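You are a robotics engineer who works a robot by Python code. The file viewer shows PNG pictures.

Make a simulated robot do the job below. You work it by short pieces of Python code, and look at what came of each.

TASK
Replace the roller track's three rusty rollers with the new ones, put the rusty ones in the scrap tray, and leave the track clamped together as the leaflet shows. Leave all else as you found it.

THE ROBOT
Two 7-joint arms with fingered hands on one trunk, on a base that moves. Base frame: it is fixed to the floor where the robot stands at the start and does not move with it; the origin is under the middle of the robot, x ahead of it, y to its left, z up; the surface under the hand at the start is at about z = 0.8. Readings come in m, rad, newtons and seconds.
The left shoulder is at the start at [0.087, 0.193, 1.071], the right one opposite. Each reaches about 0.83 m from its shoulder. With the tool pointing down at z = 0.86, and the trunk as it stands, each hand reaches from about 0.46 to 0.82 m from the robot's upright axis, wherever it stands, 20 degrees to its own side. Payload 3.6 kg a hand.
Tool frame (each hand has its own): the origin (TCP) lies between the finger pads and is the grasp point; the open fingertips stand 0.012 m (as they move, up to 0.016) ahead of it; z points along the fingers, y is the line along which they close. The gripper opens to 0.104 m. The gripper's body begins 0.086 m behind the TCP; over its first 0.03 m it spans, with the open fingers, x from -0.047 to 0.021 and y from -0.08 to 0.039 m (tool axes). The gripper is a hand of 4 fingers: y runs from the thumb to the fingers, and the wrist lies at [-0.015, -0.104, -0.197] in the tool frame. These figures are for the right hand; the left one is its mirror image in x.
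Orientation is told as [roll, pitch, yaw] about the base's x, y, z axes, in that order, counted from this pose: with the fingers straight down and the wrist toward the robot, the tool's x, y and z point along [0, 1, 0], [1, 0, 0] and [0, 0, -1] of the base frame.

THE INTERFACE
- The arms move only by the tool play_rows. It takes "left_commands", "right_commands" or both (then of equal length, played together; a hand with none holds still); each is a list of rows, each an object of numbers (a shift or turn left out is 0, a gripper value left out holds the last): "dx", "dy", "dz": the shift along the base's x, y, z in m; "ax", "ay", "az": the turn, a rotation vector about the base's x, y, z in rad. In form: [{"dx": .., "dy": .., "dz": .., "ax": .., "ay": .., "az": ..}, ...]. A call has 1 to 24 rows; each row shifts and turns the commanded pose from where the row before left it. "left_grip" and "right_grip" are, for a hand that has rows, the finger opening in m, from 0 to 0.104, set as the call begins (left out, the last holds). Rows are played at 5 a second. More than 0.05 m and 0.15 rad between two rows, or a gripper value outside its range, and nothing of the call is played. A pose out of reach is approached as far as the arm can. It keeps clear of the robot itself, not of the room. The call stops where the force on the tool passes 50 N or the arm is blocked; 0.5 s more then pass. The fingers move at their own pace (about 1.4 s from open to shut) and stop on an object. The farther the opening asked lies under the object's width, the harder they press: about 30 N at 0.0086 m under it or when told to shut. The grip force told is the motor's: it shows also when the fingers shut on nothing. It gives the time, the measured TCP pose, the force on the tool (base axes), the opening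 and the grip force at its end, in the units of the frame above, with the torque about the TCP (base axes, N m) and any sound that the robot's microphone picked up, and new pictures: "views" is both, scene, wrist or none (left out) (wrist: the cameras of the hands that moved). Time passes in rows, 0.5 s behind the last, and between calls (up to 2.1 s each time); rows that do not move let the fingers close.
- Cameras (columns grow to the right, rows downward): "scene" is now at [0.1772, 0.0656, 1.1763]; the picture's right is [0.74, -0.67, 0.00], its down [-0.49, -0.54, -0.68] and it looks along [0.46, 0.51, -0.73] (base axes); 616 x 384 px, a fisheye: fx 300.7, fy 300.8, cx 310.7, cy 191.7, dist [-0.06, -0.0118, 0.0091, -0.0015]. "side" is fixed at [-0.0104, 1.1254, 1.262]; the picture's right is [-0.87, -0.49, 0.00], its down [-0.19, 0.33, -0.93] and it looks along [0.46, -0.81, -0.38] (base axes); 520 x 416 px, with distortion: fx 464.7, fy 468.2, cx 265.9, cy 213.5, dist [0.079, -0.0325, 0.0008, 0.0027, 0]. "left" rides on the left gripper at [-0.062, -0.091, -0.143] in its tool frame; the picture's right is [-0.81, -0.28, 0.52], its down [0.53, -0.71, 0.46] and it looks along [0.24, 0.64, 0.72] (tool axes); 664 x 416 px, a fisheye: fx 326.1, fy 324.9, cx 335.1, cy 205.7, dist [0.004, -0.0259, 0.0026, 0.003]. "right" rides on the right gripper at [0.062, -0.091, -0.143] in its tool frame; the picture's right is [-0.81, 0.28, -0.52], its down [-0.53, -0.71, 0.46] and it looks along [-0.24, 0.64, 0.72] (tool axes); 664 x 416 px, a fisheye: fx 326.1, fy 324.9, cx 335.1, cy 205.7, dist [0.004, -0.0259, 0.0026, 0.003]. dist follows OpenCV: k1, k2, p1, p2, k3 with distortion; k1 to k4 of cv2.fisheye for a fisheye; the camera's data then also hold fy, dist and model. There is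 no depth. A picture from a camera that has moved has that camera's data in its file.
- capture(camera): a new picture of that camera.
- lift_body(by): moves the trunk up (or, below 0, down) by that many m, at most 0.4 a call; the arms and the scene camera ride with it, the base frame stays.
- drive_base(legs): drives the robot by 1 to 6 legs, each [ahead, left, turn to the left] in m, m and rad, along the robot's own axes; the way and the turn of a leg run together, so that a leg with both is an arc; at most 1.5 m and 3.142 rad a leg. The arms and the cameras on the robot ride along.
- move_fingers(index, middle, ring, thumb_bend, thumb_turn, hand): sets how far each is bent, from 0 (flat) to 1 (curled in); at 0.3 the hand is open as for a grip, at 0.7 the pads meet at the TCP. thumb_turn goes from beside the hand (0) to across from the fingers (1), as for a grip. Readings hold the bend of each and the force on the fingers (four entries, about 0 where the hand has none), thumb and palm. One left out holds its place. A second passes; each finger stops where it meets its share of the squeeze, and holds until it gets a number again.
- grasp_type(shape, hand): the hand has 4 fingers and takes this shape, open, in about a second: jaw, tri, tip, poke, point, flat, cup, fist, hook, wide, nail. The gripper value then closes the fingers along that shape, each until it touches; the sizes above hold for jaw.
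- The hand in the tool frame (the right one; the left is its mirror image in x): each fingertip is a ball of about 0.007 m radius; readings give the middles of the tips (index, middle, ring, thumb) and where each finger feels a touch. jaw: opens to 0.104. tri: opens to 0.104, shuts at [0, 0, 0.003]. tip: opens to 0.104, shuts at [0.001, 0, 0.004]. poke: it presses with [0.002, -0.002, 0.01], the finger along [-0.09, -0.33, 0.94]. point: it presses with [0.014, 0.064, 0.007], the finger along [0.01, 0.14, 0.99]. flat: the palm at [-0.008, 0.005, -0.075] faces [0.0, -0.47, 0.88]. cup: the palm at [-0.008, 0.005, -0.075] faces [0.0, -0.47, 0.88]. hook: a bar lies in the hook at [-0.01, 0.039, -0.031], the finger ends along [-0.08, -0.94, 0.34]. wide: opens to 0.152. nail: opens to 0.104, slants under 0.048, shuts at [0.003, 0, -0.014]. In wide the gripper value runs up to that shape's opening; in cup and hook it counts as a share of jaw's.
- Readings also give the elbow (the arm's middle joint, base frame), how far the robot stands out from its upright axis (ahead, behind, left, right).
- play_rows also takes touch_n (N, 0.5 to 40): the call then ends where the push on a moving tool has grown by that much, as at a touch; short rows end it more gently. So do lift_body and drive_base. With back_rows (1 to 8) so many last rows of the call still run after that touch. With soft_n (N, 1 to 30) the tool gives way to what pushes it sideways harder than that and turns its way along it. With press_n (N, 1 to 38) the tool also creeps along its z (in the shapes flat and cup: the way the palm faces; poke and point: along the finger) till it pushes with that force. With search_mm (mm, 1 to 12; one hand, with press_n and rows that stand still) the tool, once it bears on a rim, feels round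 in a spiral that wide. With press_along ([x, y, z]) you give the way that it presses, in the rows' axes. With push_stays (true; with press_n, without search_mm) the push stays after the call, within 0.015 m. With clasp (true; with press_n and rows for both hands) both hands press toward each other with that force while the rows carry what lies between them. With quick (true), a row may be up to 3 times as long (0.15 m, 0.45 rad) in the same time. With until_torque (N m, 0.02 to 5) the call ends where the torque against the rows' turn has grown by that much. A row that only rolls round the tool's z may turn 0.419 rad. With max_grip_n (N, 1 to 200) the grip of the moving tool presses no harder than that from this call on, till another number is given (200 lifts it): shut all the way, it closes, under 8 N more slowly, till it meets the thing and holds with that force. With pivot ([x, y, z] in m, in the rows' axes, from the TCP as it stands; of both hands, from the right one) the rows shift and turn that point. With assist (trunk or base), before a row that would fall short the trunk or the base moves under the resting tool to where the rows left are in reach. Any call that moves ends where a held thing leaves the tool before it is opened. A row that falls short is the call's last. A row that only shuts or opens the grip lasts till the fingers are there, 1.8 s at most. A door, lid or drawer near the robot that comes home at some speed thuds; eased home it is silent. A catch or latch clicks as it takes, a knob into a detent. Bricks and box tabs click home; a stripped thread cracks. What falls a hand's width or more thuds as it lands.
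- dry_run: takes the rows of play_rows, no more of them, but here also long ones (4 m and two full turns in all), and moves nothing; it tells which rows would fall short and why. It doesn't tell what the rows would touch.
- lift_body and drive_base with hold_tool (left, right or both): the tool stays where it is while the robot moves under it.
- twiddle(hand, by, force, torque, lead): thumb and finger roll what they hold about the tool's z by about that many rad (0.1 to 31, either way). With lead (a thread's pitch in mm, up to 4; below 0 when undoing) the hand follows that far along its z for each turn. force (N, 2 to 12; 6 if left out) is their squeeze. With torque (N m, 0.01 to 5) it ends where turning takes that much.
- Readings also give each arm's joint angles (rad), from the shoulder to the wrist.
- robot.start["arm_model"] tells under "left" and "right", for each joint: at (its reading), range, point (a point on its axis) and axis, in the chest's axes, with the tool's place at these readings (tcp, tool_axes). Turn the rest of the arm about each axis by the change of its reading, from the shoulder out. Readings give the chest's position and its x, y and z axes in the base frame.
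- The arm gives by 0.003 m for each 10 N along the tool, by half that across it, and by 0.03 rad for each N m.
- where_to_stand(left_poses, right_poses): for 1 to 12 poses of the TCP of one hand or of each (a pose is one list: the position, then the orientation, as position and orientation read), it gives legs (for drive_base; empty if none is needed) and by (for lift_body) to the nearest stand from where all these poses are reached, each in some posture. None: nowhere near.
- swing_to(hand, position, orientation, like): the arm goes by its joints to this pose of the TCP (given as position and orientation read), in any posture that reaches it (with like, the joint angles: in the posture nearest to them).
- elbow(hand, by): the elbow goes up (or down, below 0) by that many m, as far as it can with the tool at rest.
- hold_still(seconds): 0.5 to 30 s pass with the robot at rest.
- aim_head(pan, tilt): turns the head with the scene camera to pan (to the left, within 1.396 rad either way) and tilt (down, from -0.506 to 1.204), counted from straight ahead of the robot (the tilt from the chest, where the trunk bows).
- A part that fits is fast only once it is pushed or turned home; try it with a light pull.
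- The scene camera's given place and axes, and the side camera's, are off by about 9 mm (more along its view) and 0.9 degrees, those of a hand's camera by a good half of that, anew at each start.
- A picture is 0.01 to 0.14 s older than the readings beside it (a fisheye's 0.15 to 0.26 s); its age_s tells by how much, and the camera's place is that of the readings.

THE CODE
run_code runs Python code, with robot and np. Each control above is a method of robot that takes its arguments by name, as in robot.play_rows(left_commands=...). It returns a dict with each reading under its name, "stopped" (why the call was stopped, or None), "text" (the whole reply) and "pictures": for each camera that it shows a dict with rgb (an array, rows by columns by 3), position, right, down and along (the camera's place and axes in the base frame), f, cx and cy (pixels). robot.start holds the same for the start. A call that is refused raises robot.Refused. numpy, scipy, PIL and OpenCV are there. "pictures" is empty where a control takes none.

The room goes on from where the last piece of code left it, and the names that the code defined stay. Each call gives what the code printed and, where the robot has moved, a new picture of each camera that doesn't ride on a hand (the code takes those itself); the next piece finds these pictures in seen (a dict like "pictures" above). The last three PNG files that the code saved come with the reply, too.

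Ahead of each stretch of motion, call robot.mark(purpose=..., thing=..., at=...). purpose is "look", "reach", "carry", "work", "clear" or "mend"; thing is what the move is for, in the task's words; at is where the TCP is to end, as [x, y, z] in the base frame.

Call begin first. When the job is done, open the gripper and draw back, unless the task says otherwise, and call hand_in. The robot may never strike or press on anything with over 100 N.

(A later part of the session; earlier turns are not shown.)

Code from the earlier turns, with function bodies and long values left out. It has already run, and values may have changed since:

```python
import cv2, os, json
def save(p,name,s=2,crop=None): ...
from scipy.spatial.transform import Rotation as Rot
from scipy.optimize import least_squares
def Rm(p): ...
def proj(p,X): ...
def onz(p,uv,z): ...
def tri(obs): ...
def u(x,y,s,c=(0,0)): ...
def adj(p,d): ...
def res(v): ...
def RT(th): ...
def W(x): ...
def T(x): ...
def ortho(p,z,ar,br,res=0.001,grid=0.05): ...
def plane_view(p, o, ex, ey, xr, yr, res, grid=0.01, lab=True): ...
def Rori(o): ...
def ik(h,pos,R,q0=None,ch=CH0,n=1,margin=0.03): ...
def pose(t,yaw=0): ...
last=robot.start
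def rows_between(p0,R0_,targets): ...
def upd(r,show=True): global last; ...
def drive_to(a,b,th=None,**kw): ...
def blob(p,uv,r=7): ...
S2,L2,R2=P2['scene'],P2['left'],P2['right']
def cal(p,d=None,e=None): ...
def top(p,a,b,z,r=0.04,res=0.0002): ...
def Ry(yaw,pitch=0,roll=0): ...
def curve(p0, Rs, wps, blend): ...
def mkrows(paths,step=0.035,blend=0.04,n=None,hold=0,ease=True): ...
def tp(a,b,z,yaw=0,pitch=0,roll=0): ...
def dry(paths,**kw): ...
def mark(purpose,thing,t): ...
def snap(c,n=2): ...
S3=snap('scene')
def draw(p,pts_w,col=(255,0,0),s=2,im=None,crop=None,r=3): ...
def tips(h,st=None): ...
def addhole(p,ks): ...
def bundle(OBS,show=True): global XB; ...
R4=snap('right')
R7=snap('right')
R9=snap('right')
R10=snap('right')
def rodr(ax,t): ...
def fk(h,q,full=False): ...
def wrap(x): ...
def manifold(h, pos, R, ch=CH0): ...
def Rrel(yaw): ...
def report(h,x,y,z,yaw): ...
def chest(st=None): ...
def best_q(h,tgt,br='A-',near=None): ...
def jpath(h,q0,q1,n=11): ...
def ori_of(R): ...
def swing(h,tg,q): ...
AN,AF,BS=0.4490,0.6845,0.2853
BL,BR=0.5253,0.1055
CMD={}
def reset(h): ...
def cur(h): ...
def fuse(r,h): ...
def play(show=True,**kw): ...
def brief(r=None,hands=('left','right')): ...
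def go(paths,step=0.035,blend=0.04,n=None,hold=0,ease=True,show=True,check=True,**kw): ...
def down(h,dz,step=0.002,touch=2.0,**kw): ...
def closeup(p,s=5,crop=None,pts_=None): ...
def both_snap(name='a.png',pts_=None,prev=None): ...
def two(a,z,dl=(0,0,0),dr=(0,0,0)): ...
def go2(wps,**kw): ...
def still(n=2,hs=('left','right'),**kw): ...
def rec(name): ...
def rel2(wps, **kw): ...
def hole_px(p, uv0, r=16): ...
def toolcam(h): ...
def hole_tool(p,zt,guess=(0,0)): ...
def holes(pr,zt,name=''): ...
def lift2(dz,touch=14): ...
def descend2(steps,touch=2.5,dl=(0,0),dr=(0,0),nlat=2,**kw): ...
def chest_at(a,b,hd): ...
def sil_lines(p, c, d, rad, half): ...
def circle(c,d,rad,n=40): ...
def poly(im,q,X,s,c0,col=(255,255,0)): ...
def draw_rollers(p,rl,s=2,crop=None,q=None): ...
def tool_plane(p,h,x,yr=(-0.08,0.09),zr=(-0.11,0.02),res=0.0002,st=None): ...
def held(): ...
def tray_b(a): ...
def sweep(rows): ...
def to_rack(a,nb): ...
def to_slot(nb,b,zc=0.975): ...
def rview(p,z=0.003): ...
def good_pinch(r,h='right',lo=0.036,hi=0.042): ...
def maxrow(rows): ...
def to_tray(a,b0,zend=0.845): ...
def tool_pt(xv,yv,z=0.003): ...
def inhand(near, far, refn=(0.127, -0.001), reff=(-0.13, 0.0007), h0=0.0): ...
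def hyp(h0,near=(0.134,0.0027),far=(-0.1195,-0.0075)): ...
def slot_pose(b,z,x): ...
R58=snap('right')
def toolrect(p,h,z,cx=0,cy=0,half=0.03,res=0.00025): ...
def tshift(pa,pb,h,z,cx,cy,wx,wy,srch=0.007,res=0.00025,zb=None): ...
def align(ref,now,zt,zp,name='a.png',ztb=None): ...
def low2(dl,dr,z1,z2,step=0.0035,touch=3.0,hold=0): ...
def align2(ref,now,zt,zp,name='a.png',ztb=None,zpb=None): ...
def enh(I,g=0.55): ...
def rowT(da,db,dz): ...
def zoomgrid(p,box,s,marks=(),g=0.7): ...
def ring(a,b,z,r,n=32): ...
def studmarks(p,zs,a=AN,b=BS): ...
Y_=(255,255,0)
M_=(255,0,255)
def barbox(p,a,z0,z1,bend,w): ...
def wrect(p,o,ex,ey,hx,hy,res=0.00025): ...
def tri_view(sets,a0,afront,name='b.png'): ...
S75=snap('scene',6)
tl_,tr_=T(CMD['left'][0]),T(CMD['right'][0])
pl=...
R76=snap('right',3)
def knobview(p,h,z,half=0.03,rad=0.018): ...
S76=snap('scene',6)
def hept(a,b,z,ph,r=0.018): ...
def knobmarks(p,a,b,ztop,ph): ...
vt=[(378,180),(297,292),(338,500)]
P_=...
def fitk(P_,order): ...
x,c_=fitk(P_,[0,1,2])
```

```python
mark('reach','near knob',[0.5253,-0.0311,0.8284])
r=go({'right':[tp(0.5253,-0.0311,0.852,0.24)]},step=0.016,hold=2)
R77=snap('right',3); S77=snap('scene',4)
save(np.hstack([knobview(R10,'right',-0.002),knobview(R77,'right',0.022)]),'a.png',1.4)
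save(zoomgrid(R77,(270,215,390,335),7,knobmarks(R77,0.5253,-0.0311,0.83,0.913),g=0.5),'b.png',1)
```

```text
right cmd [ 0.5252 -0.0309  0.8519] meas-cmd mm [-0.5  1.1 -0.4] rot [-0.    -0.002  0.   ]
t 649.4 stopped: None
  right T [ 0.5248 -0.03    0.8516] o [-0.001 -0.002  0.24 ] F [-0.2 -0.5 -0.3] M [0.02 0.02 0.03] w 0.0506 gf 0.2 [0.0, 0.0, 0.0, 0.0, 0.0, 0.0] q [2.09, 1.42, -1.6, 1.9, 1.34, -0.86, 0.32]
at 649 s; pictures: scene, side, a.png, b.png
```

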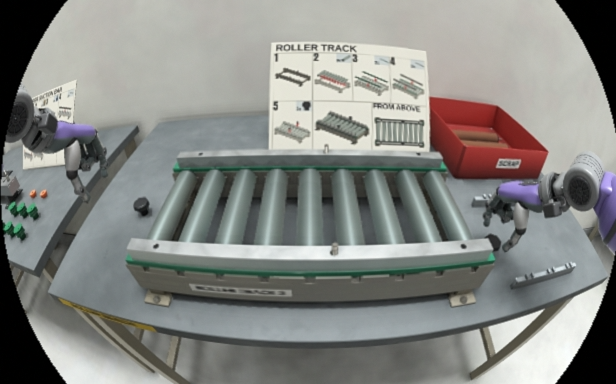

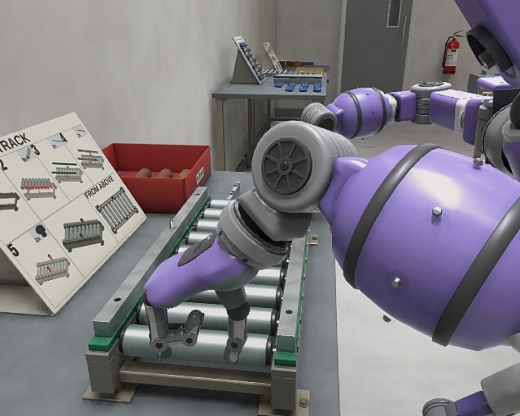

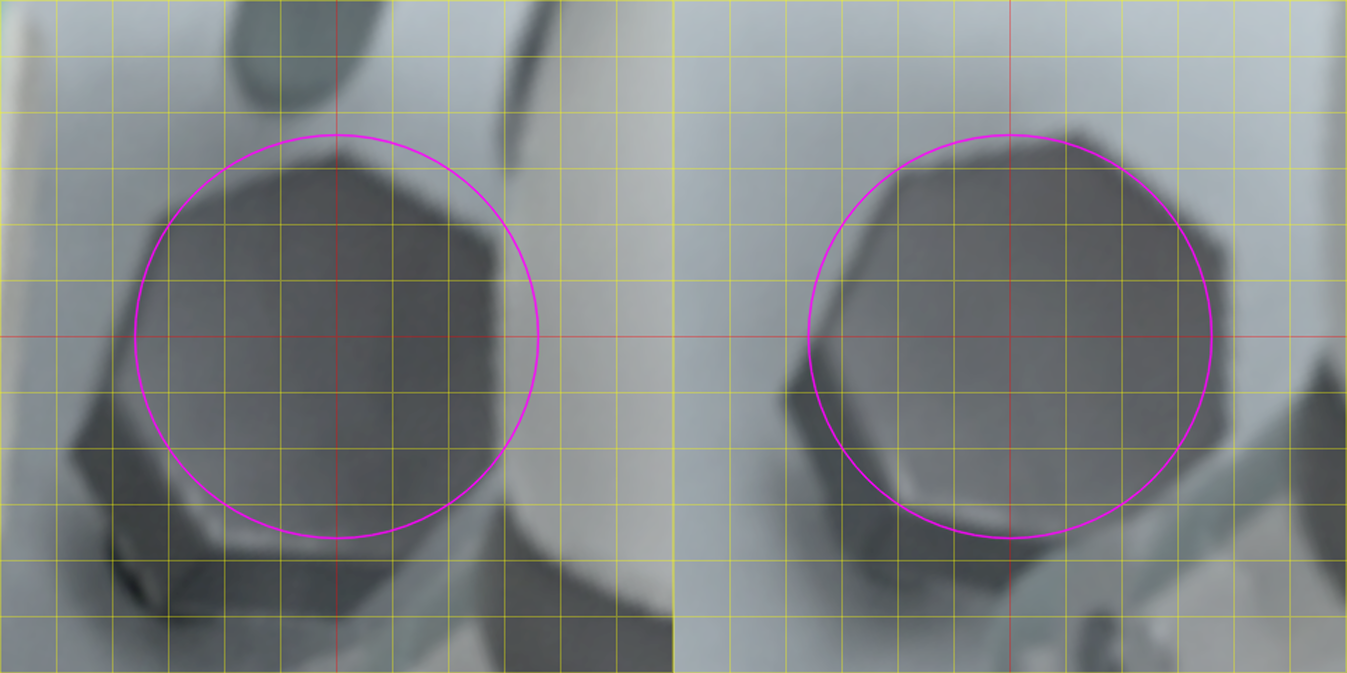

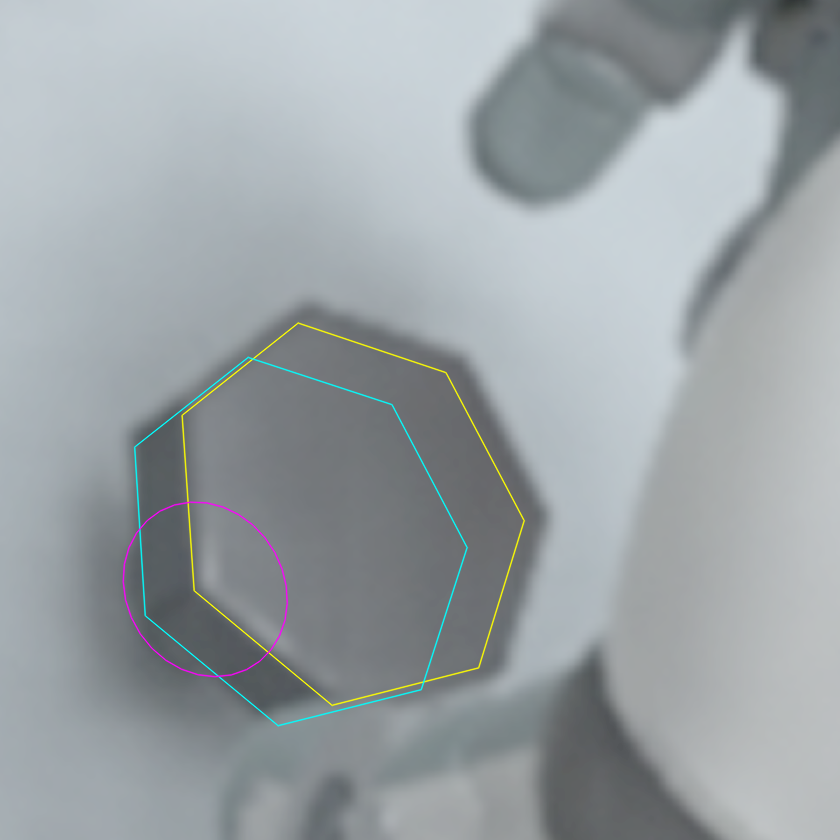

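```python
r=go({'right':[tp(0.526,-0.0328,0.8286,0.24)]},step=0.0045,ease=False,touch_n=2.5)
if not r['stopped']:
    r=still(3,['right'],right_grip=0.0,max_grip_n=12)
    R78=snap('right',3)
    save(np.hstack([knobview(R9,'right',-0.002,rad=0.019),knobview(R78,'right',-0.002,rad=0.019),knobview(R7,'right',-0.002,rad=0.019)]),'a.png',1)
    w=[tp(0.526,-0.0328,0.94,0.24),tp(0.49,0.03,0.985,0.3),tp(AN,BS,0.985,0.5),tp(AN,BS,0.968,0.5)]
    rows=mkrows({'right':w},step=0.028,hold=2); print(len(rows['right_commands']),maxrow(rows['right_commands']))
    print(robot.dry_run(**rows)['text'][:300])
    for dyaw in (-3.0,-2.5,2.0,2.5,3.0):
        rr=list(rows['right_commands'][:-2])
        # coarse: straight to the stud, then a turn
        p1,R1_=tp(AN,BS,0.948,0.5); p0,R0_=CMD['right'][0],CMD['right'][1]
        d=p1-p0; rv=Rot.from_matrix(R1_@R0_.T).as_rotvec()
        rr=[dict(dz=0.15),dict(dx=float(d[0]),dy=float(d[1]),dz=float(d[2]-0.15),az=float(rv[2]))]+[dict(az=float(dyaw/12))]*12
        print(dyaw,robot.dry_run(right_commands=rr)['text'].split('\n')[0][:200])
```

```text
right cmd [ 0.5259 -0.0328  0.8288] meas-cmd mm [-0.7 -0.1  1. ] rot [-0.    -0.002  0.   ]
t 651.0 stopped: None
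  right T [ 0.5253 -0.0329  0.8296] o [-0.001 -0.002  0.24 ] F [ 0.5  0.2 -0.8] M [-0.01 -0.01 -0.03] w 0.0506 gf 0.0 [0.1, 0.1, 0.1, 0.0, 0.0, 0.1] q [2.04, 1.41, -1.62, 1.88, 1.3, -0.8, 0.33]
  right cmd [ 0.5259 -0.0328  0.8288] meas-cmd mm [-0.5 -0.1  0.9] rot [-0.    -0.002 -0.001]
t 652.9 stopped: None
   right_touch : [[-0.0001, 0.0176, 0.0043], None, None, [0.0007, -0.0206, 0.0035]]
  right T [ 0.5254 -0.033   0.8297] o [-0.001 -0.002  0.239] F [-0.   0.2  0.1] M [ 0.01 -0.02 -0.02] w 0.0334 gf 12.3 [10.6, 0.1, 0.1, 0.1, 10.7, 0.0] q [2.04, 1.41, -1.62, 1.88, 1.3, -0.8, 0.33]
24 (np.float64(0.024922964326215304), np.float64(0.018871329309032174))
every row is in reach
right fingertips at the last pose, as now bent (base frame): [[0.32, 0.454, 0.964], [0.31, 0.427, 1.024], [0.321, 0.415, 1.032], [0.289, 0.416, 0.965]]
-3.0 right hand would fall short: row 14 (row 14: joint 1, 3, 7 at its end (1 is at the shoulder); short by 0.002 m and 0.244 rad; another posture of the arm reaches the last pose; with assist the robot lo
-2.5 every row is in reach
2.0 every row is in reach
2.5 every row is in reach
3.0 every row is in reach
at 653 s; pictures: scene, side, a.png
```

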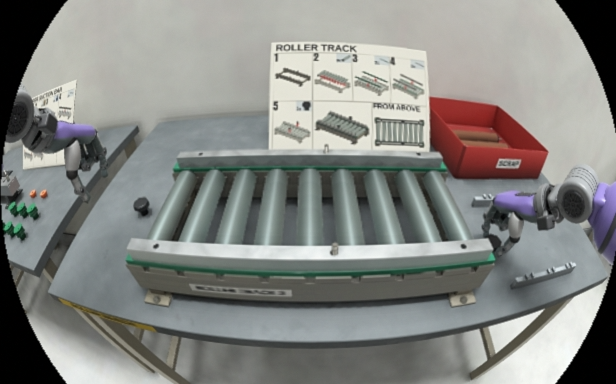

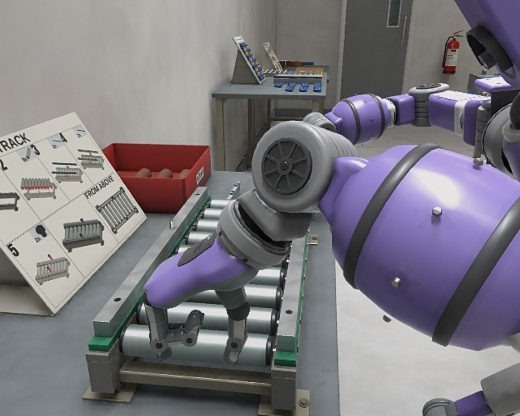

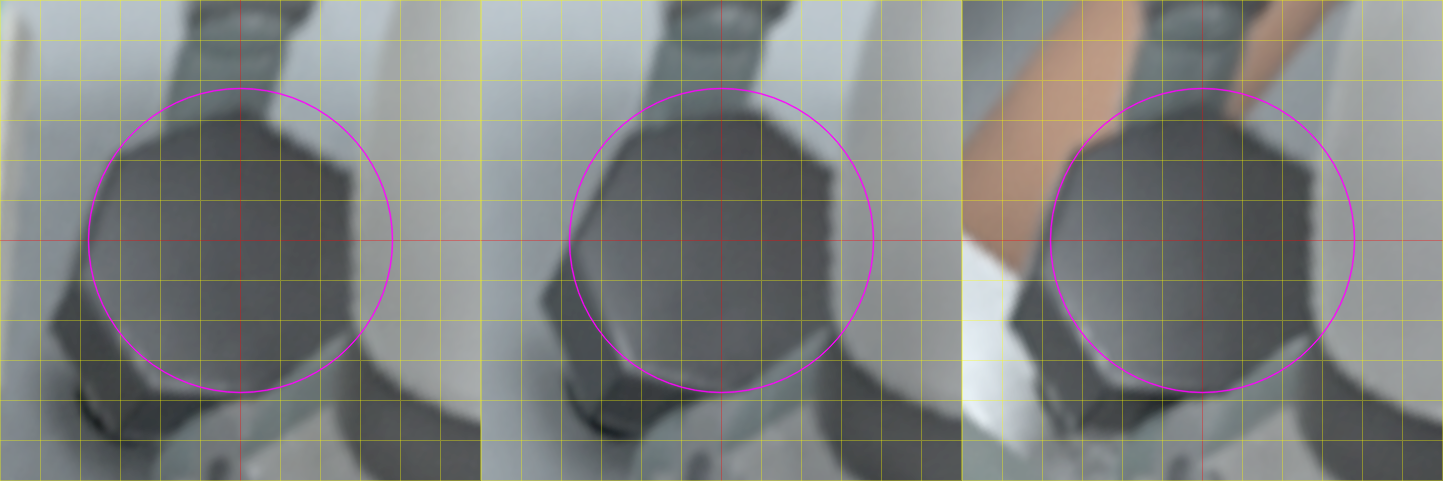

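```python
mark('carry','near knob',[AN,BS,0.951])
YK=1.3
def knob_pose(a,b,z,yaw,off):
    p,R_=tp(a,b,z,yaw); return (p-R_@np.array([off[0],off[1],0]),R_)
OFFK=(-0.0002,-0.0015)
w=[tp(0.526,-0.0328,0.945,0.24),tp(0.49,0.04,0.988,0.55),knob_pose(AN,BS,0.988,YK,OFFK),knob_pose(AN,BS,0.967,YK,OFFK)]
r=go({'right':w},step=0.028,blend=0.025,hold=2)
R79=snap('right',4); S79=snap('scene',6); D79=snap('side',6)
def knob_check(Rp,Sp,Dp,h,a0,ztcp,name='a.png'):
    zb=ztcp-0.029
    def mk(p): return studmarks(p,[(0.915,0.004,Y_),(0.93,0.004,Y_),(zb,0.009,M_),(zb+0.03,0.019,M_)],a=a0)
    c=proj(cal(Sp),W([a0,BS,0.94])[None])[0]; d=proj(cal(Dp),W([a0,BS,0.94])[None])[0]
    A=zoomgrid(Sp,(c[0]-26,c[1]-35,c[0]+26,c[1]+35),11,mk(Sp)); B=zoomgrid(Dp,(d[0]-20,d[1]-26.9,d[0]+20,d[1]+26.95),14.3,mk(Dp))
    n=min(A.shape[0],B.shape[0]); save(np.hstack([A[:n],B[:n]]),name,1)
knob_check(R79,S79,D79,'right',AN,0.967)
save(np.hstack([knobview(R79,'right',-0.001,rad=0.019),knobview(R79,'right',0.029,rad=0.009),knobview(R79,'right',0.052,rad=0.00475)]),'b.png',1)
```

```text
right cmd [0.4492 0.2868 0.967 ] meas-cmd mm [-0.2  0.9  0.2] rot [ 0.001 -0.002 -0.001]
t 657.8 stopped: None
   right_touch : [[0.0001, 0.0181, 0.0039], None, None, [0.0009, -0.0216, 0.0027]]
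  right T [0.449  0.2877 0.9672] o [-0.002 -0.002  1.299] F [ 0.1  0.2 -0.3] M [-0.01 -0.02 -0.06] w 0.033 gf 11.7 [10.5, 0.1, 0.0, 0.0, 10.6, 0.0] q [2.26, 0.8, -1.39, 2.04, 1.77, -1.12, -0.04]
at 658 s; pictures: scene, side, a.png, b.png
```

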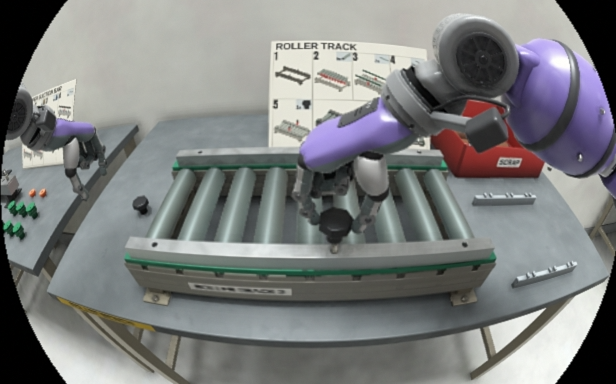

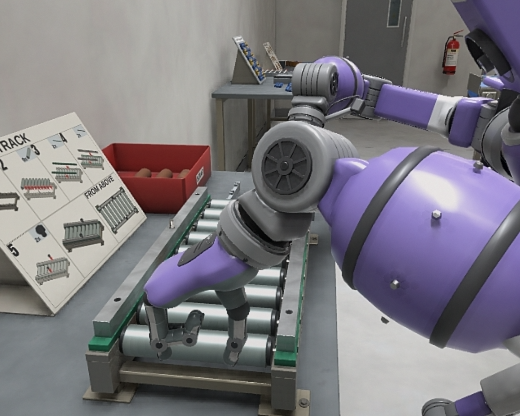

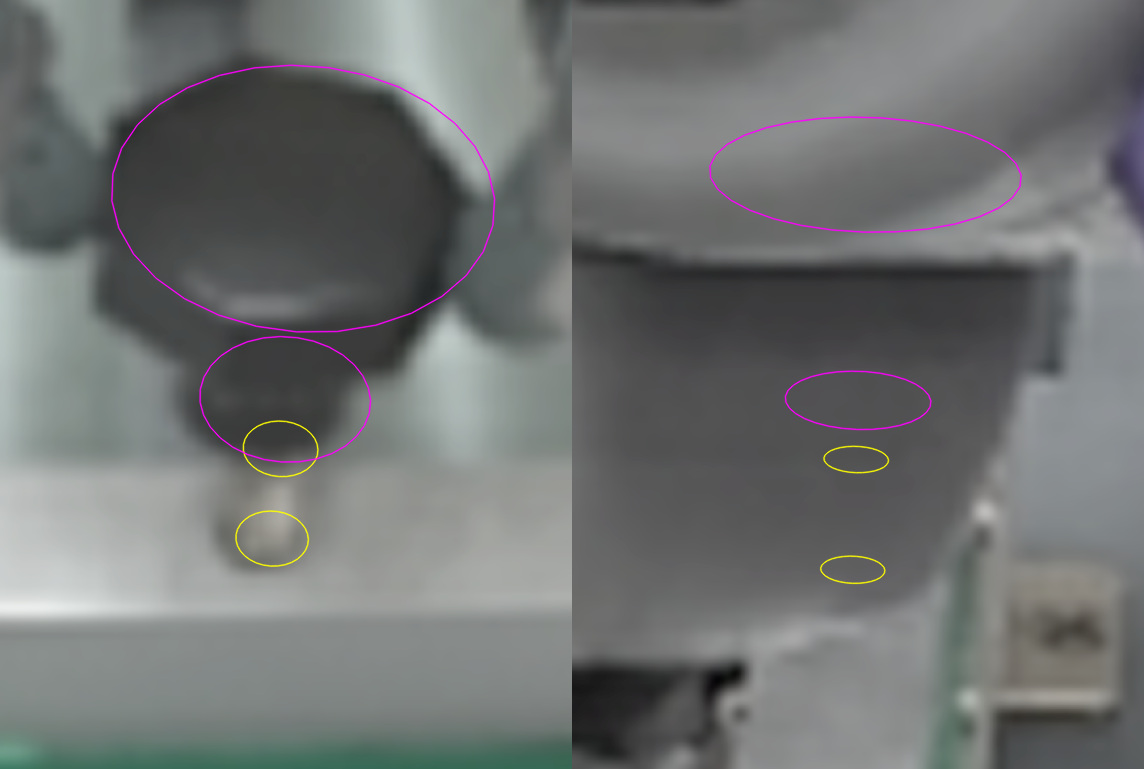

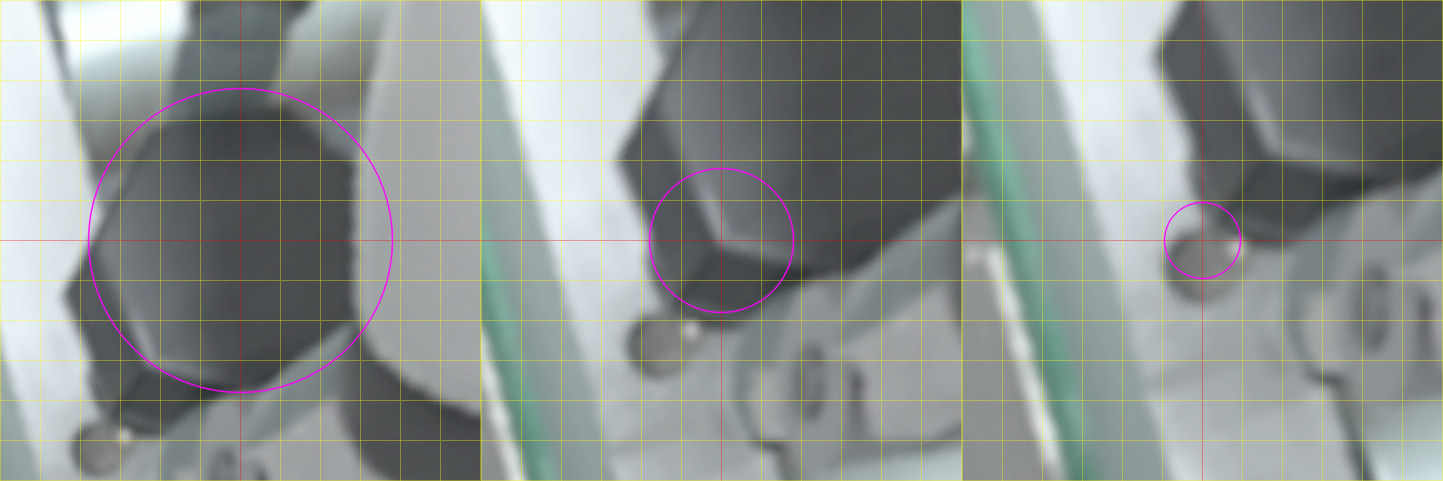

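```python
t=T(CMD['right'][0]); R_=CMD['right'][1].copy()
r=go({'right':[(W([t[0]-0.0002,t[1]-0.0013,0.964]),R_),(W([t[0]-0.0002,t[1]-0.0013,0.944]),R_)]},step=0.002,blend=0.001,ease=False,touch_n=2.5)
R80=snap('right',4); S80=snap('scene',6); D80=snap('side',2)
zt=last['right_position'][2]
knob_check(R80,S80,D80,'right',AN,zt)
save(np.hstack([knobview(R80,'right',-0.001,rad=0.019),knobview(R80,'right',0.029,rad=0.009),knobview(R80,'right',zt-0.915,rad=0.00475)]),'b.png',1)
```

```text
right cmd [0.449  0.2855 0.9495] meas-cmd mm [-1.3  0.2  0. ] rot [ 0.001 -0.002 -0.001]
t 660.6 stopped: stopped in row 12 (right hand): the force on the tool changed by as much as was asked; the commanded pose now lies on the row's line, as far along as the tool got
   right_touch : [[-0.0002, 0.0179, 0.0038], None, None, [0.0, -0.0212, 0.0031]]
  right T [0.4477 0.2857 0.9495] o [-0.002 -0.002  1.299] F [-0.5 -0.4  0.9] M [-0.02  0.01  0.  ] w 0.0329 gf 11.9 [10.7, 0.0, 0.0, 0.1, 11.4, 0.1] q [2.22, 0.81, -1.4, 2.06, 1.73, -1.09, -0.05]
at 661 s; pictures: scene, side, a.png, b.png
```

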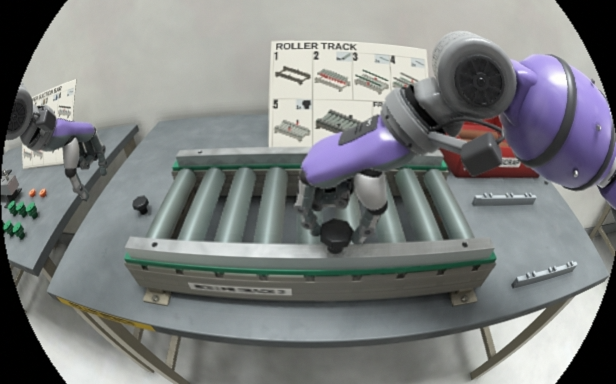

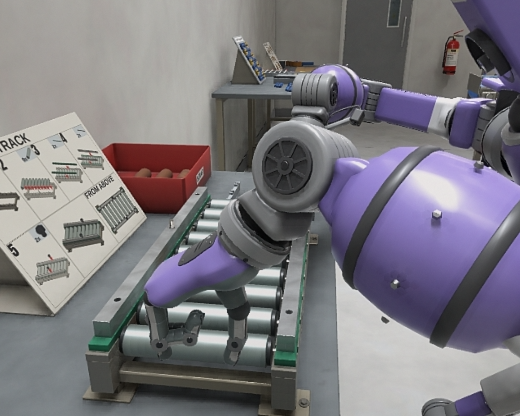

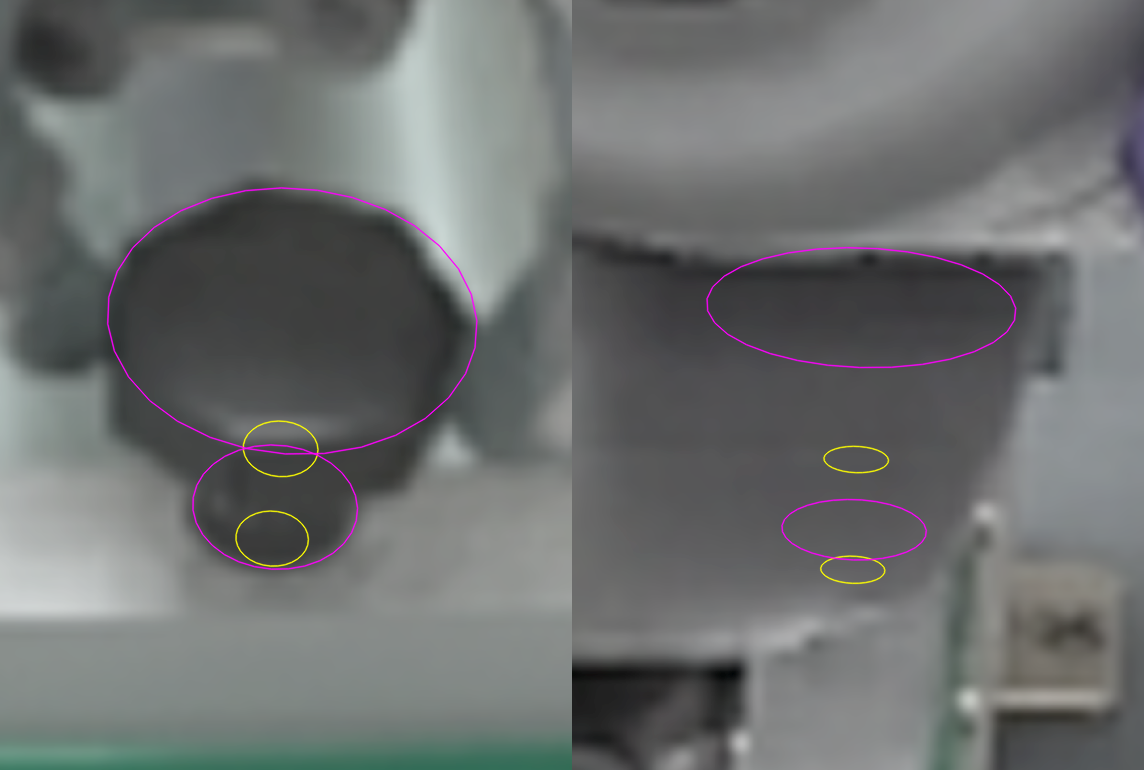

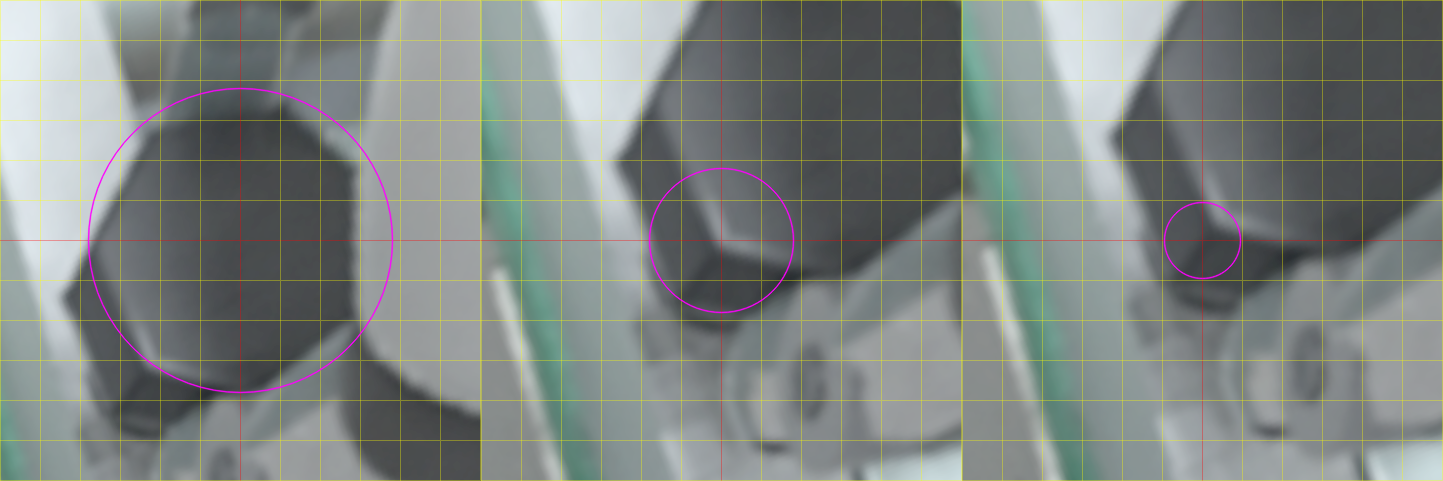

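```python
mark('work','near knob',[AN,BS,0.9435])
r=robot.twiddle(hand='right',by=15.7,force=8,torque=0.25,lead=1.25)
upd(r); reset('right')
print([l for l in r['text'].split('\n') if any(k in l for k in ('stroke','rolled','stopped','sound','allow'))])
R81=snap('right',4); S81=snap('scene',6)
zt=last['right_position'][2]
def knob_side(ps,a0,name='a.png'):
    ims=[]
    for Sp,ztop in ps:
        c=proj(cal(Sp),W([a0,BS,0.935])[None])[0]
        ims.append(zoomgrid(Sp,(round(c[0])-22,round(c[1])-26,round(c[0])+22,round(c[1])+26),11,studmarks(Sp,[(0.915,0.009,Y_),(ztop-0.03,0.009,M_),(ztop,0.019,M_)],a=a0)))
    save(np.hstack(ims),name,1)
knob_side([(S80,0.9505),(S81,0.9505),(S81,0.9474)],AN)
save(np.hstack([knobview(R81,'right',zt-0.9474,rad=0.019),knobview(R81,'right',zt-0.9174,rad=0.009)]),'b.png',1.3)
```

```text
t 712.2 stopped: None
   fingers rolled : 15.691
   strokes : 26
  left T [0.5294 0.675  0.9635] o [-0.004  0.001  0.001] F [-0.1 -0.7 -0.3] M [-0.02  0.02 -0.01] w 0.0516 gf 0.0 [0.1, 0.1, 0.1, 0.0, 0.0, 0.1] q [2.02, 1.37, -1.14, 1.92, 1.31, -1.31, 0.56]
  right T [0.4494 0.2856 0.9471] o [-0.002 -0.002  1.299] F [-0.2 -0.7  0.7] M [-0.03  0.    0.  ] w 0.0399 gf 0.0 [0.0, 0.0, 0.0, 0.0, 0.0, 0.1] q [2.21, 0.81, -1.4, 2.06, 1.73, -1.09, -0.05]
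['fingers rolled: 15.691', 'strokes: 26']
at 712 s; pictures: scene, side, a.png, b.png
```

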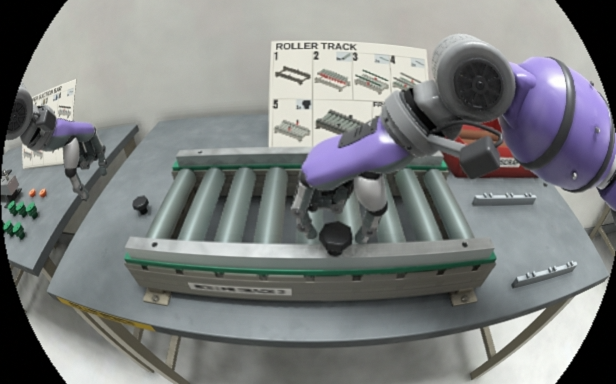

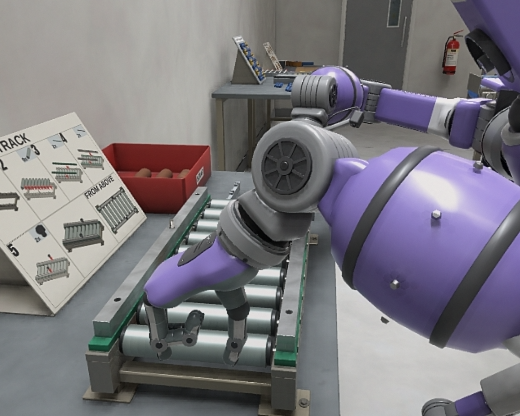

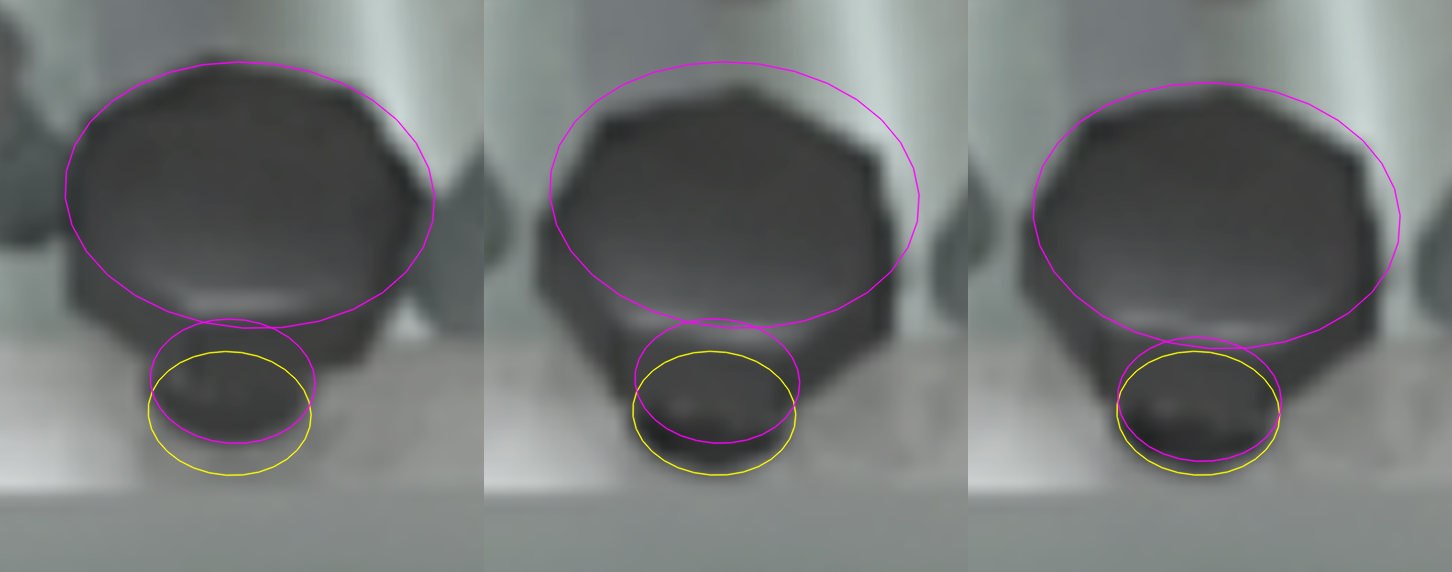

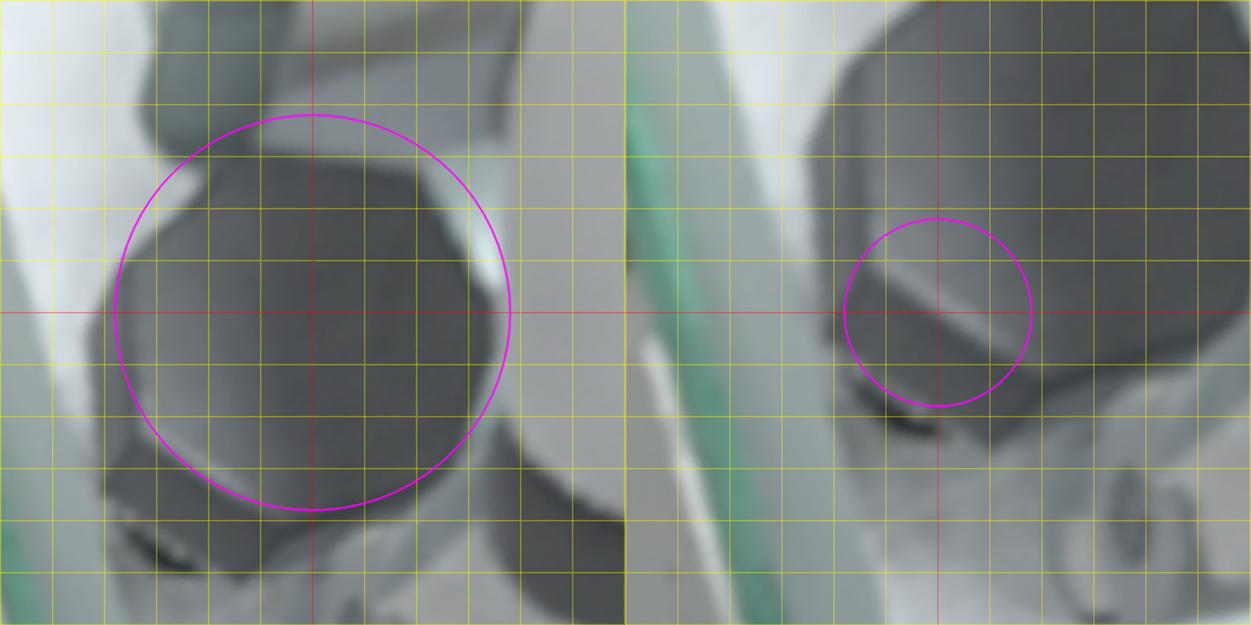

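```python
r=robot.twiddle(hand='right',by=17,force=8,torque=0.25,lead=1.25)
upd(r); reset('right')
print([l for l in r['text'].split('\n') if any(k in l for k in ('stroke','rolled','stopped','sound','allow'))])
R82=snap('right',4); S82=snap('scene',6)
zt=last['right_position'][2]
knob_side([(S81,0.9474),(S82,0.9474),(S82,0.945)],AN)
save(np.hstack([knobview(R82,'right',zt-0.945,rad=0.019),knobview(R4,'right',-0.002,rad=0.019)]),'b.png',1.3)
```

```text
t 745.5 stopped: the twist at the wrist rose to the torque asked for
   fingers rolled : 4.346
   strokes : 9
  left T [0.5294 0.675  0.9635] o [-0.004  0.001  0.001] F [0.  0.1 0.1] M [-0.03  0.01  0.  ] w 0.0516 gf 0.0 [0.0, 0.0, 0.0, 0.1, 0.1, 0.1] q [2.02, 1.37, -1.14, 1.92, 1.31, -1.31, 0.56]
  right T [0.448  0.2865 0.946 ] o [ 0.006 -0.001  0.658] F [-0.   0.1  0.4] M [-0.01 -0.02  0.  ] w 0.0441 gf 0.1 [0.1, 0.0, 0.0, 0.0, 0.0, 0.1] q [2.27, 0.78, -1.44, 2.26, 1.27, -1.24, 0.89]
['fingers rolled: 4.346', 'strokes: 9', 'stopped: the twist at the wrist rose to the torque asked for']
at 746 s; pictures: scene, side, a.png, b.png
```

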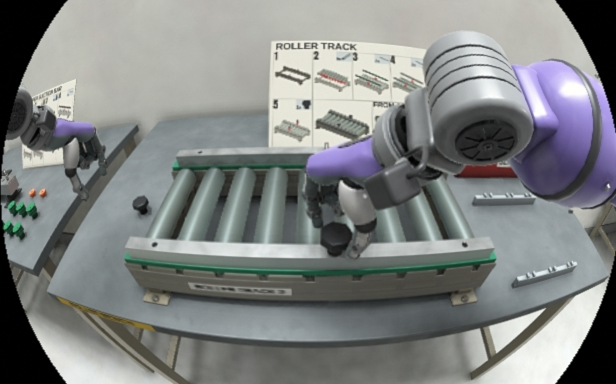

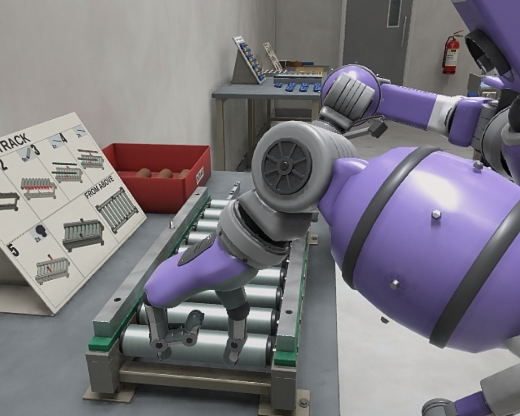

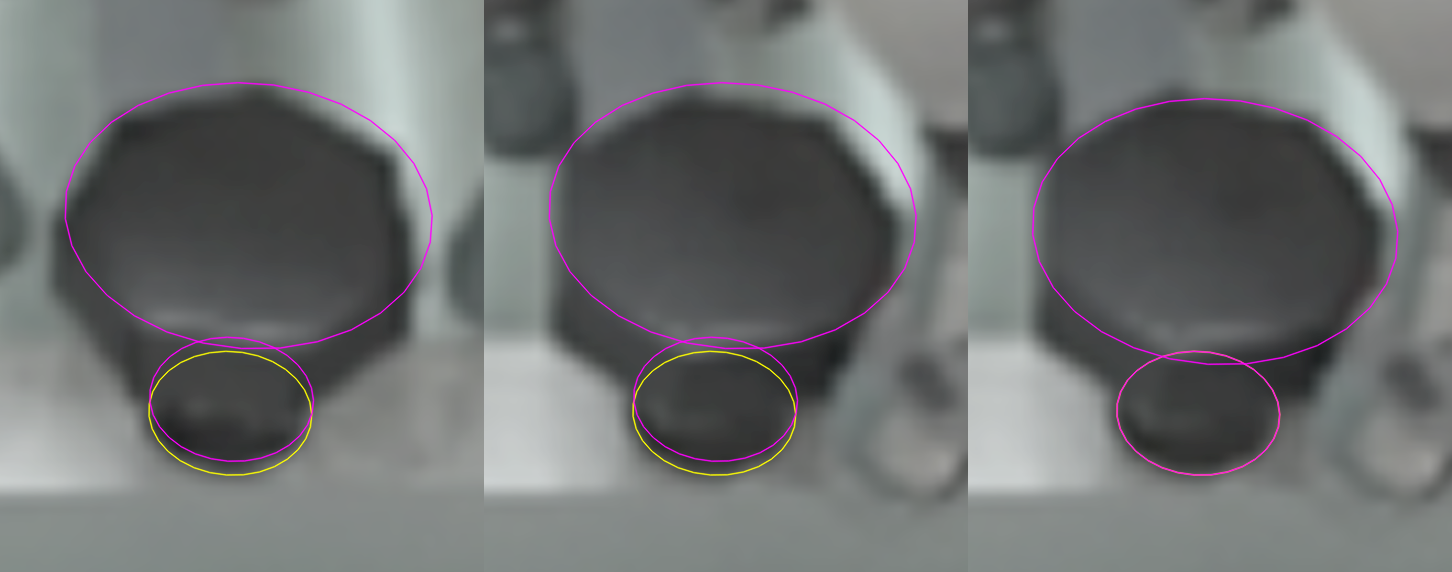

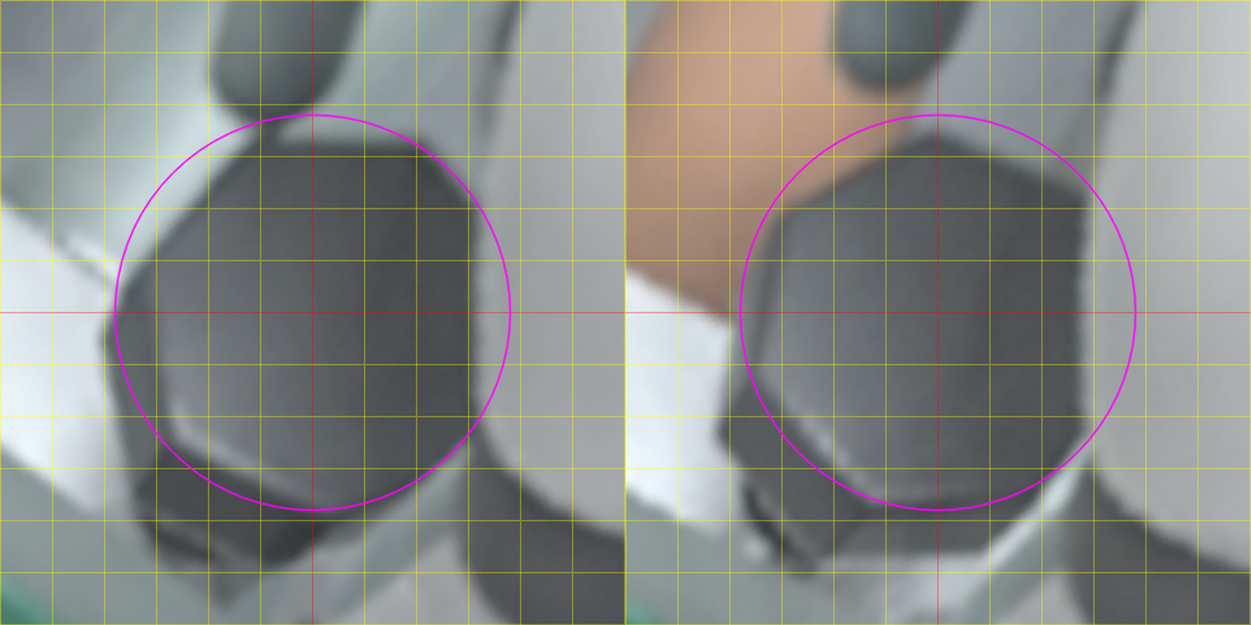

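```python
for nm in ('S2','S3','S5','S6','S12','S18'):
    p=globals()[nm]; print(nm,T(np.array(p['position'])).round(4),np.round(p['along'],3))
print(T(np.array(S82['position'])).round(4),np.round(S82['along'],3))
knob_side([(S2,0.945),(S3,0.945),(S82,0.945)],AN)
save(np.hstack([knobview(R4,'right',0.9428-0.915,rad=0.009),knobview(R82,'right',0.946-0.915,rad=0.009)]),'b.png',1.3)
```

```text
S2 [0.2265 0.3224 1.2331] [ 0.897  0.365 -0.248]
S3 [0.2162 0.3222 1.1907] [ 0.722  0.292 -0.628]
S5 [0.2162 0.3222 1.1907] [ 0.722  0.292 -0.628]
S6 [0.2162 0.3222 1.1907] [ 0.722  0.292 -0.628]
S12 [0.2159 0.3222 1.1917] [ 0.722  0.292 -0.628]
S18 [0.3224 0.3238 1.197 ] [ 0.719  0.299 -0.628]
[0.2132 0.3196 1.1958] [ 0.721  0.294 -0.628]
at 746 s; pictures: a.png, b.png
```

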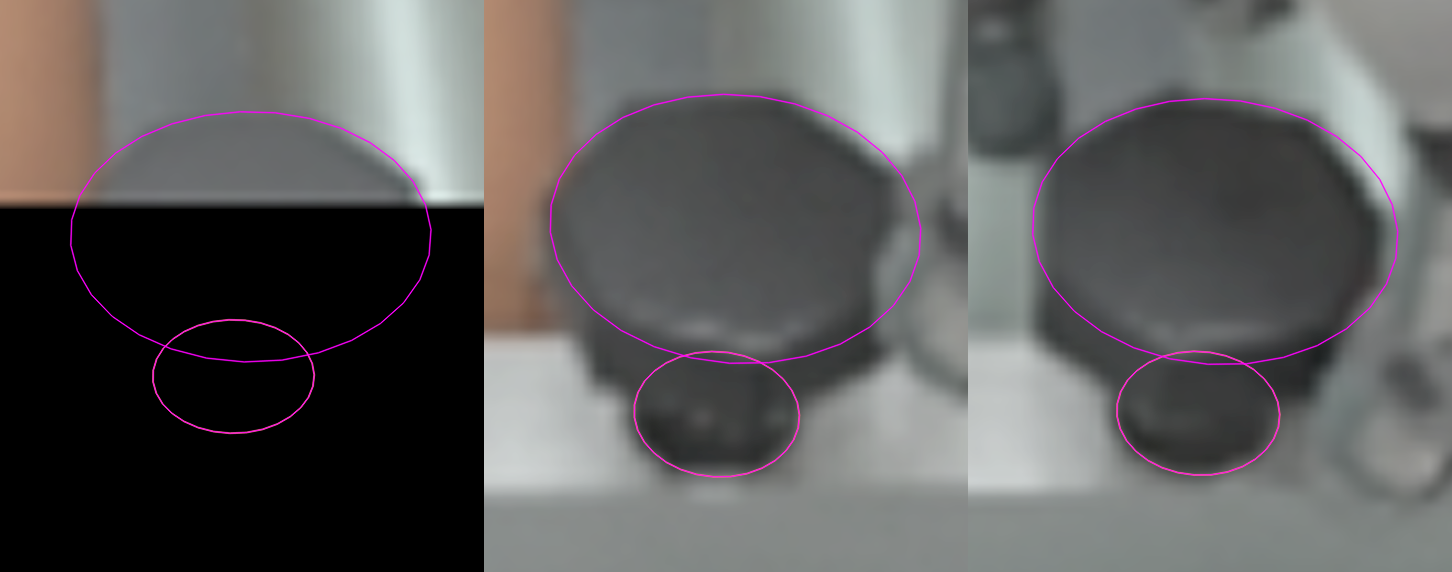

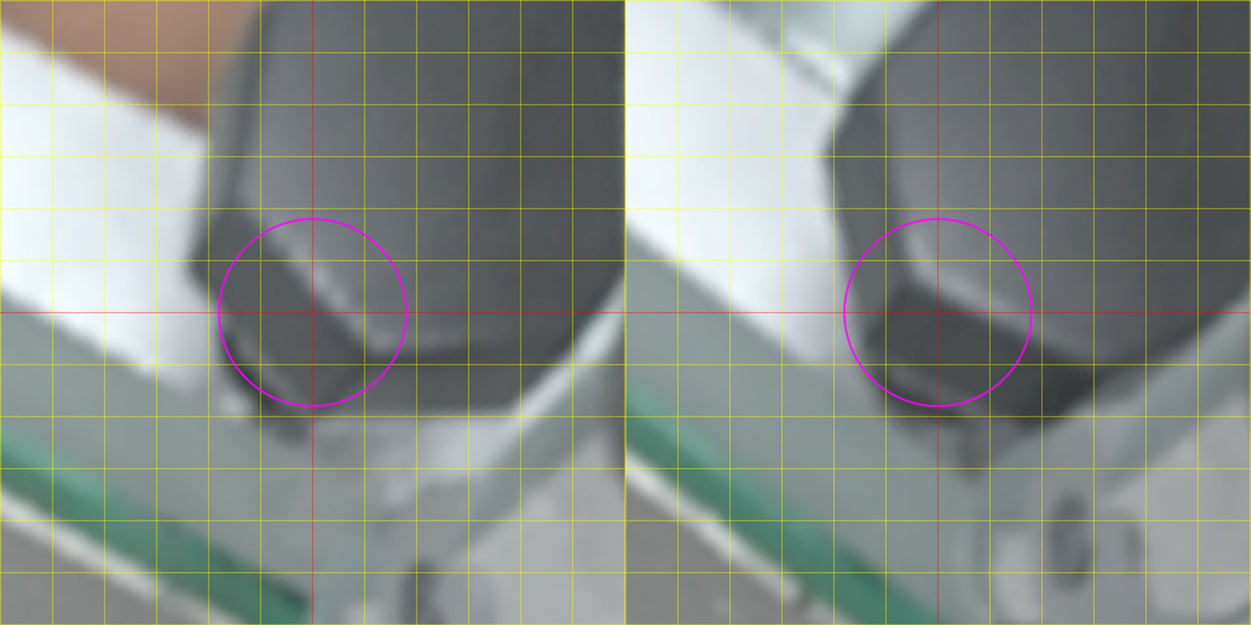

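```python
p1,R1_=tp(0.4485,0.2852,0.9437,0.658); d=p1-CMD['right'][0]
r=play(right_commands=[dict(dx=float(d[0]),dy=float(d[1]),dz=float(d[2])),{},{}],right_grip=0.0,max_grip_n=30)
R83=snap('right',3)
r=play(right_commands=[dict(az=-0.05)]*22,until_torque=0.55)
print([l for l in r['text'].split('\n') if any(k in l for k in ('stopped','sound','fingertips','torque'))])
R84=snap('right',4); S84=snap('scene',6)
knob_side([(S3,0.945),(S82,0.945),(S84,0.945)],AN)
save(np.hstack([knobview(R83,'right',-0.0013,rad=0.019),knobview(R84,'right',-0.0013,rad=0.019)]),'b.png',1.3)
```

```text
right cmd [0.4485 0.2852 0.9437] meas-cmd mm [ 2.1 -0.4 -1.2] rot [ 0.002 -0.001 -0.003]
t 746.6 stopped: None
   right_touch : [[0.0001, 0.0182, 0.0038], None, None, [0.0005, -0.0207, 0.003]]
  right T [0.4506 0.2848 0.9425] o [ 0.007 -0.003  0.655] F [0.  0.6 0.7] M [ 0.    0.01 -0.04] w 0.0304 gf 30.6 [27.1, 0.0, 0.0, 0.0, 27.8, 0.1] q [2.26, 0.78, -1.45, 2.26, 1.27, -1.24, 0.89]
t 752.6 stopped: stopped in row 20 (right hand): the torque grew by the amount asked; the commanded pose is now the measured one
   right_touch : [[-0.0003, 0.0192, 0.0038], None, None, [0.0011, -0.0201, 0.0026]]
  right T [0.4495 0.2832 0.9437] o [ 0.009 -0.004 -0.226] F [ 0.4 -2.4  0.8] M [0.03 0.07 0.43] w 0.0263 gf 30.0 [30.1, 0.0, 0.0, 0.0, 29.2, 0.1] q [2.42, 0.5, -1.58, 2.25, 1.21, -1.76, 1.92]
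['left_wrist_torque: [0.0, 0.0, -0.02]', 'left_fingertips: [[-0.0007, 0.0331, 0.0045], [0.0093, -0.004, -0.0466], [0.0256, -0.0073, -0.0558], [-0.0001, -0.0343, 0.0033]]', 'right_wrist_torque: [0.0, 0.08, 0.43]', 'right_fingertips: [[-0.0005, 0.0214, 0.0036], [-0.0075, -0.0014, -0.0593], [-0.0253, -0.0035, -0.0652], [0.0012, -0.0245, 0.003]]', 'stopped in row 20 (right hand): the torque grew by the amount asked; the commanded pose is now the measured one']
at 753 s; pictures: scene, side, a.png, b.png
```

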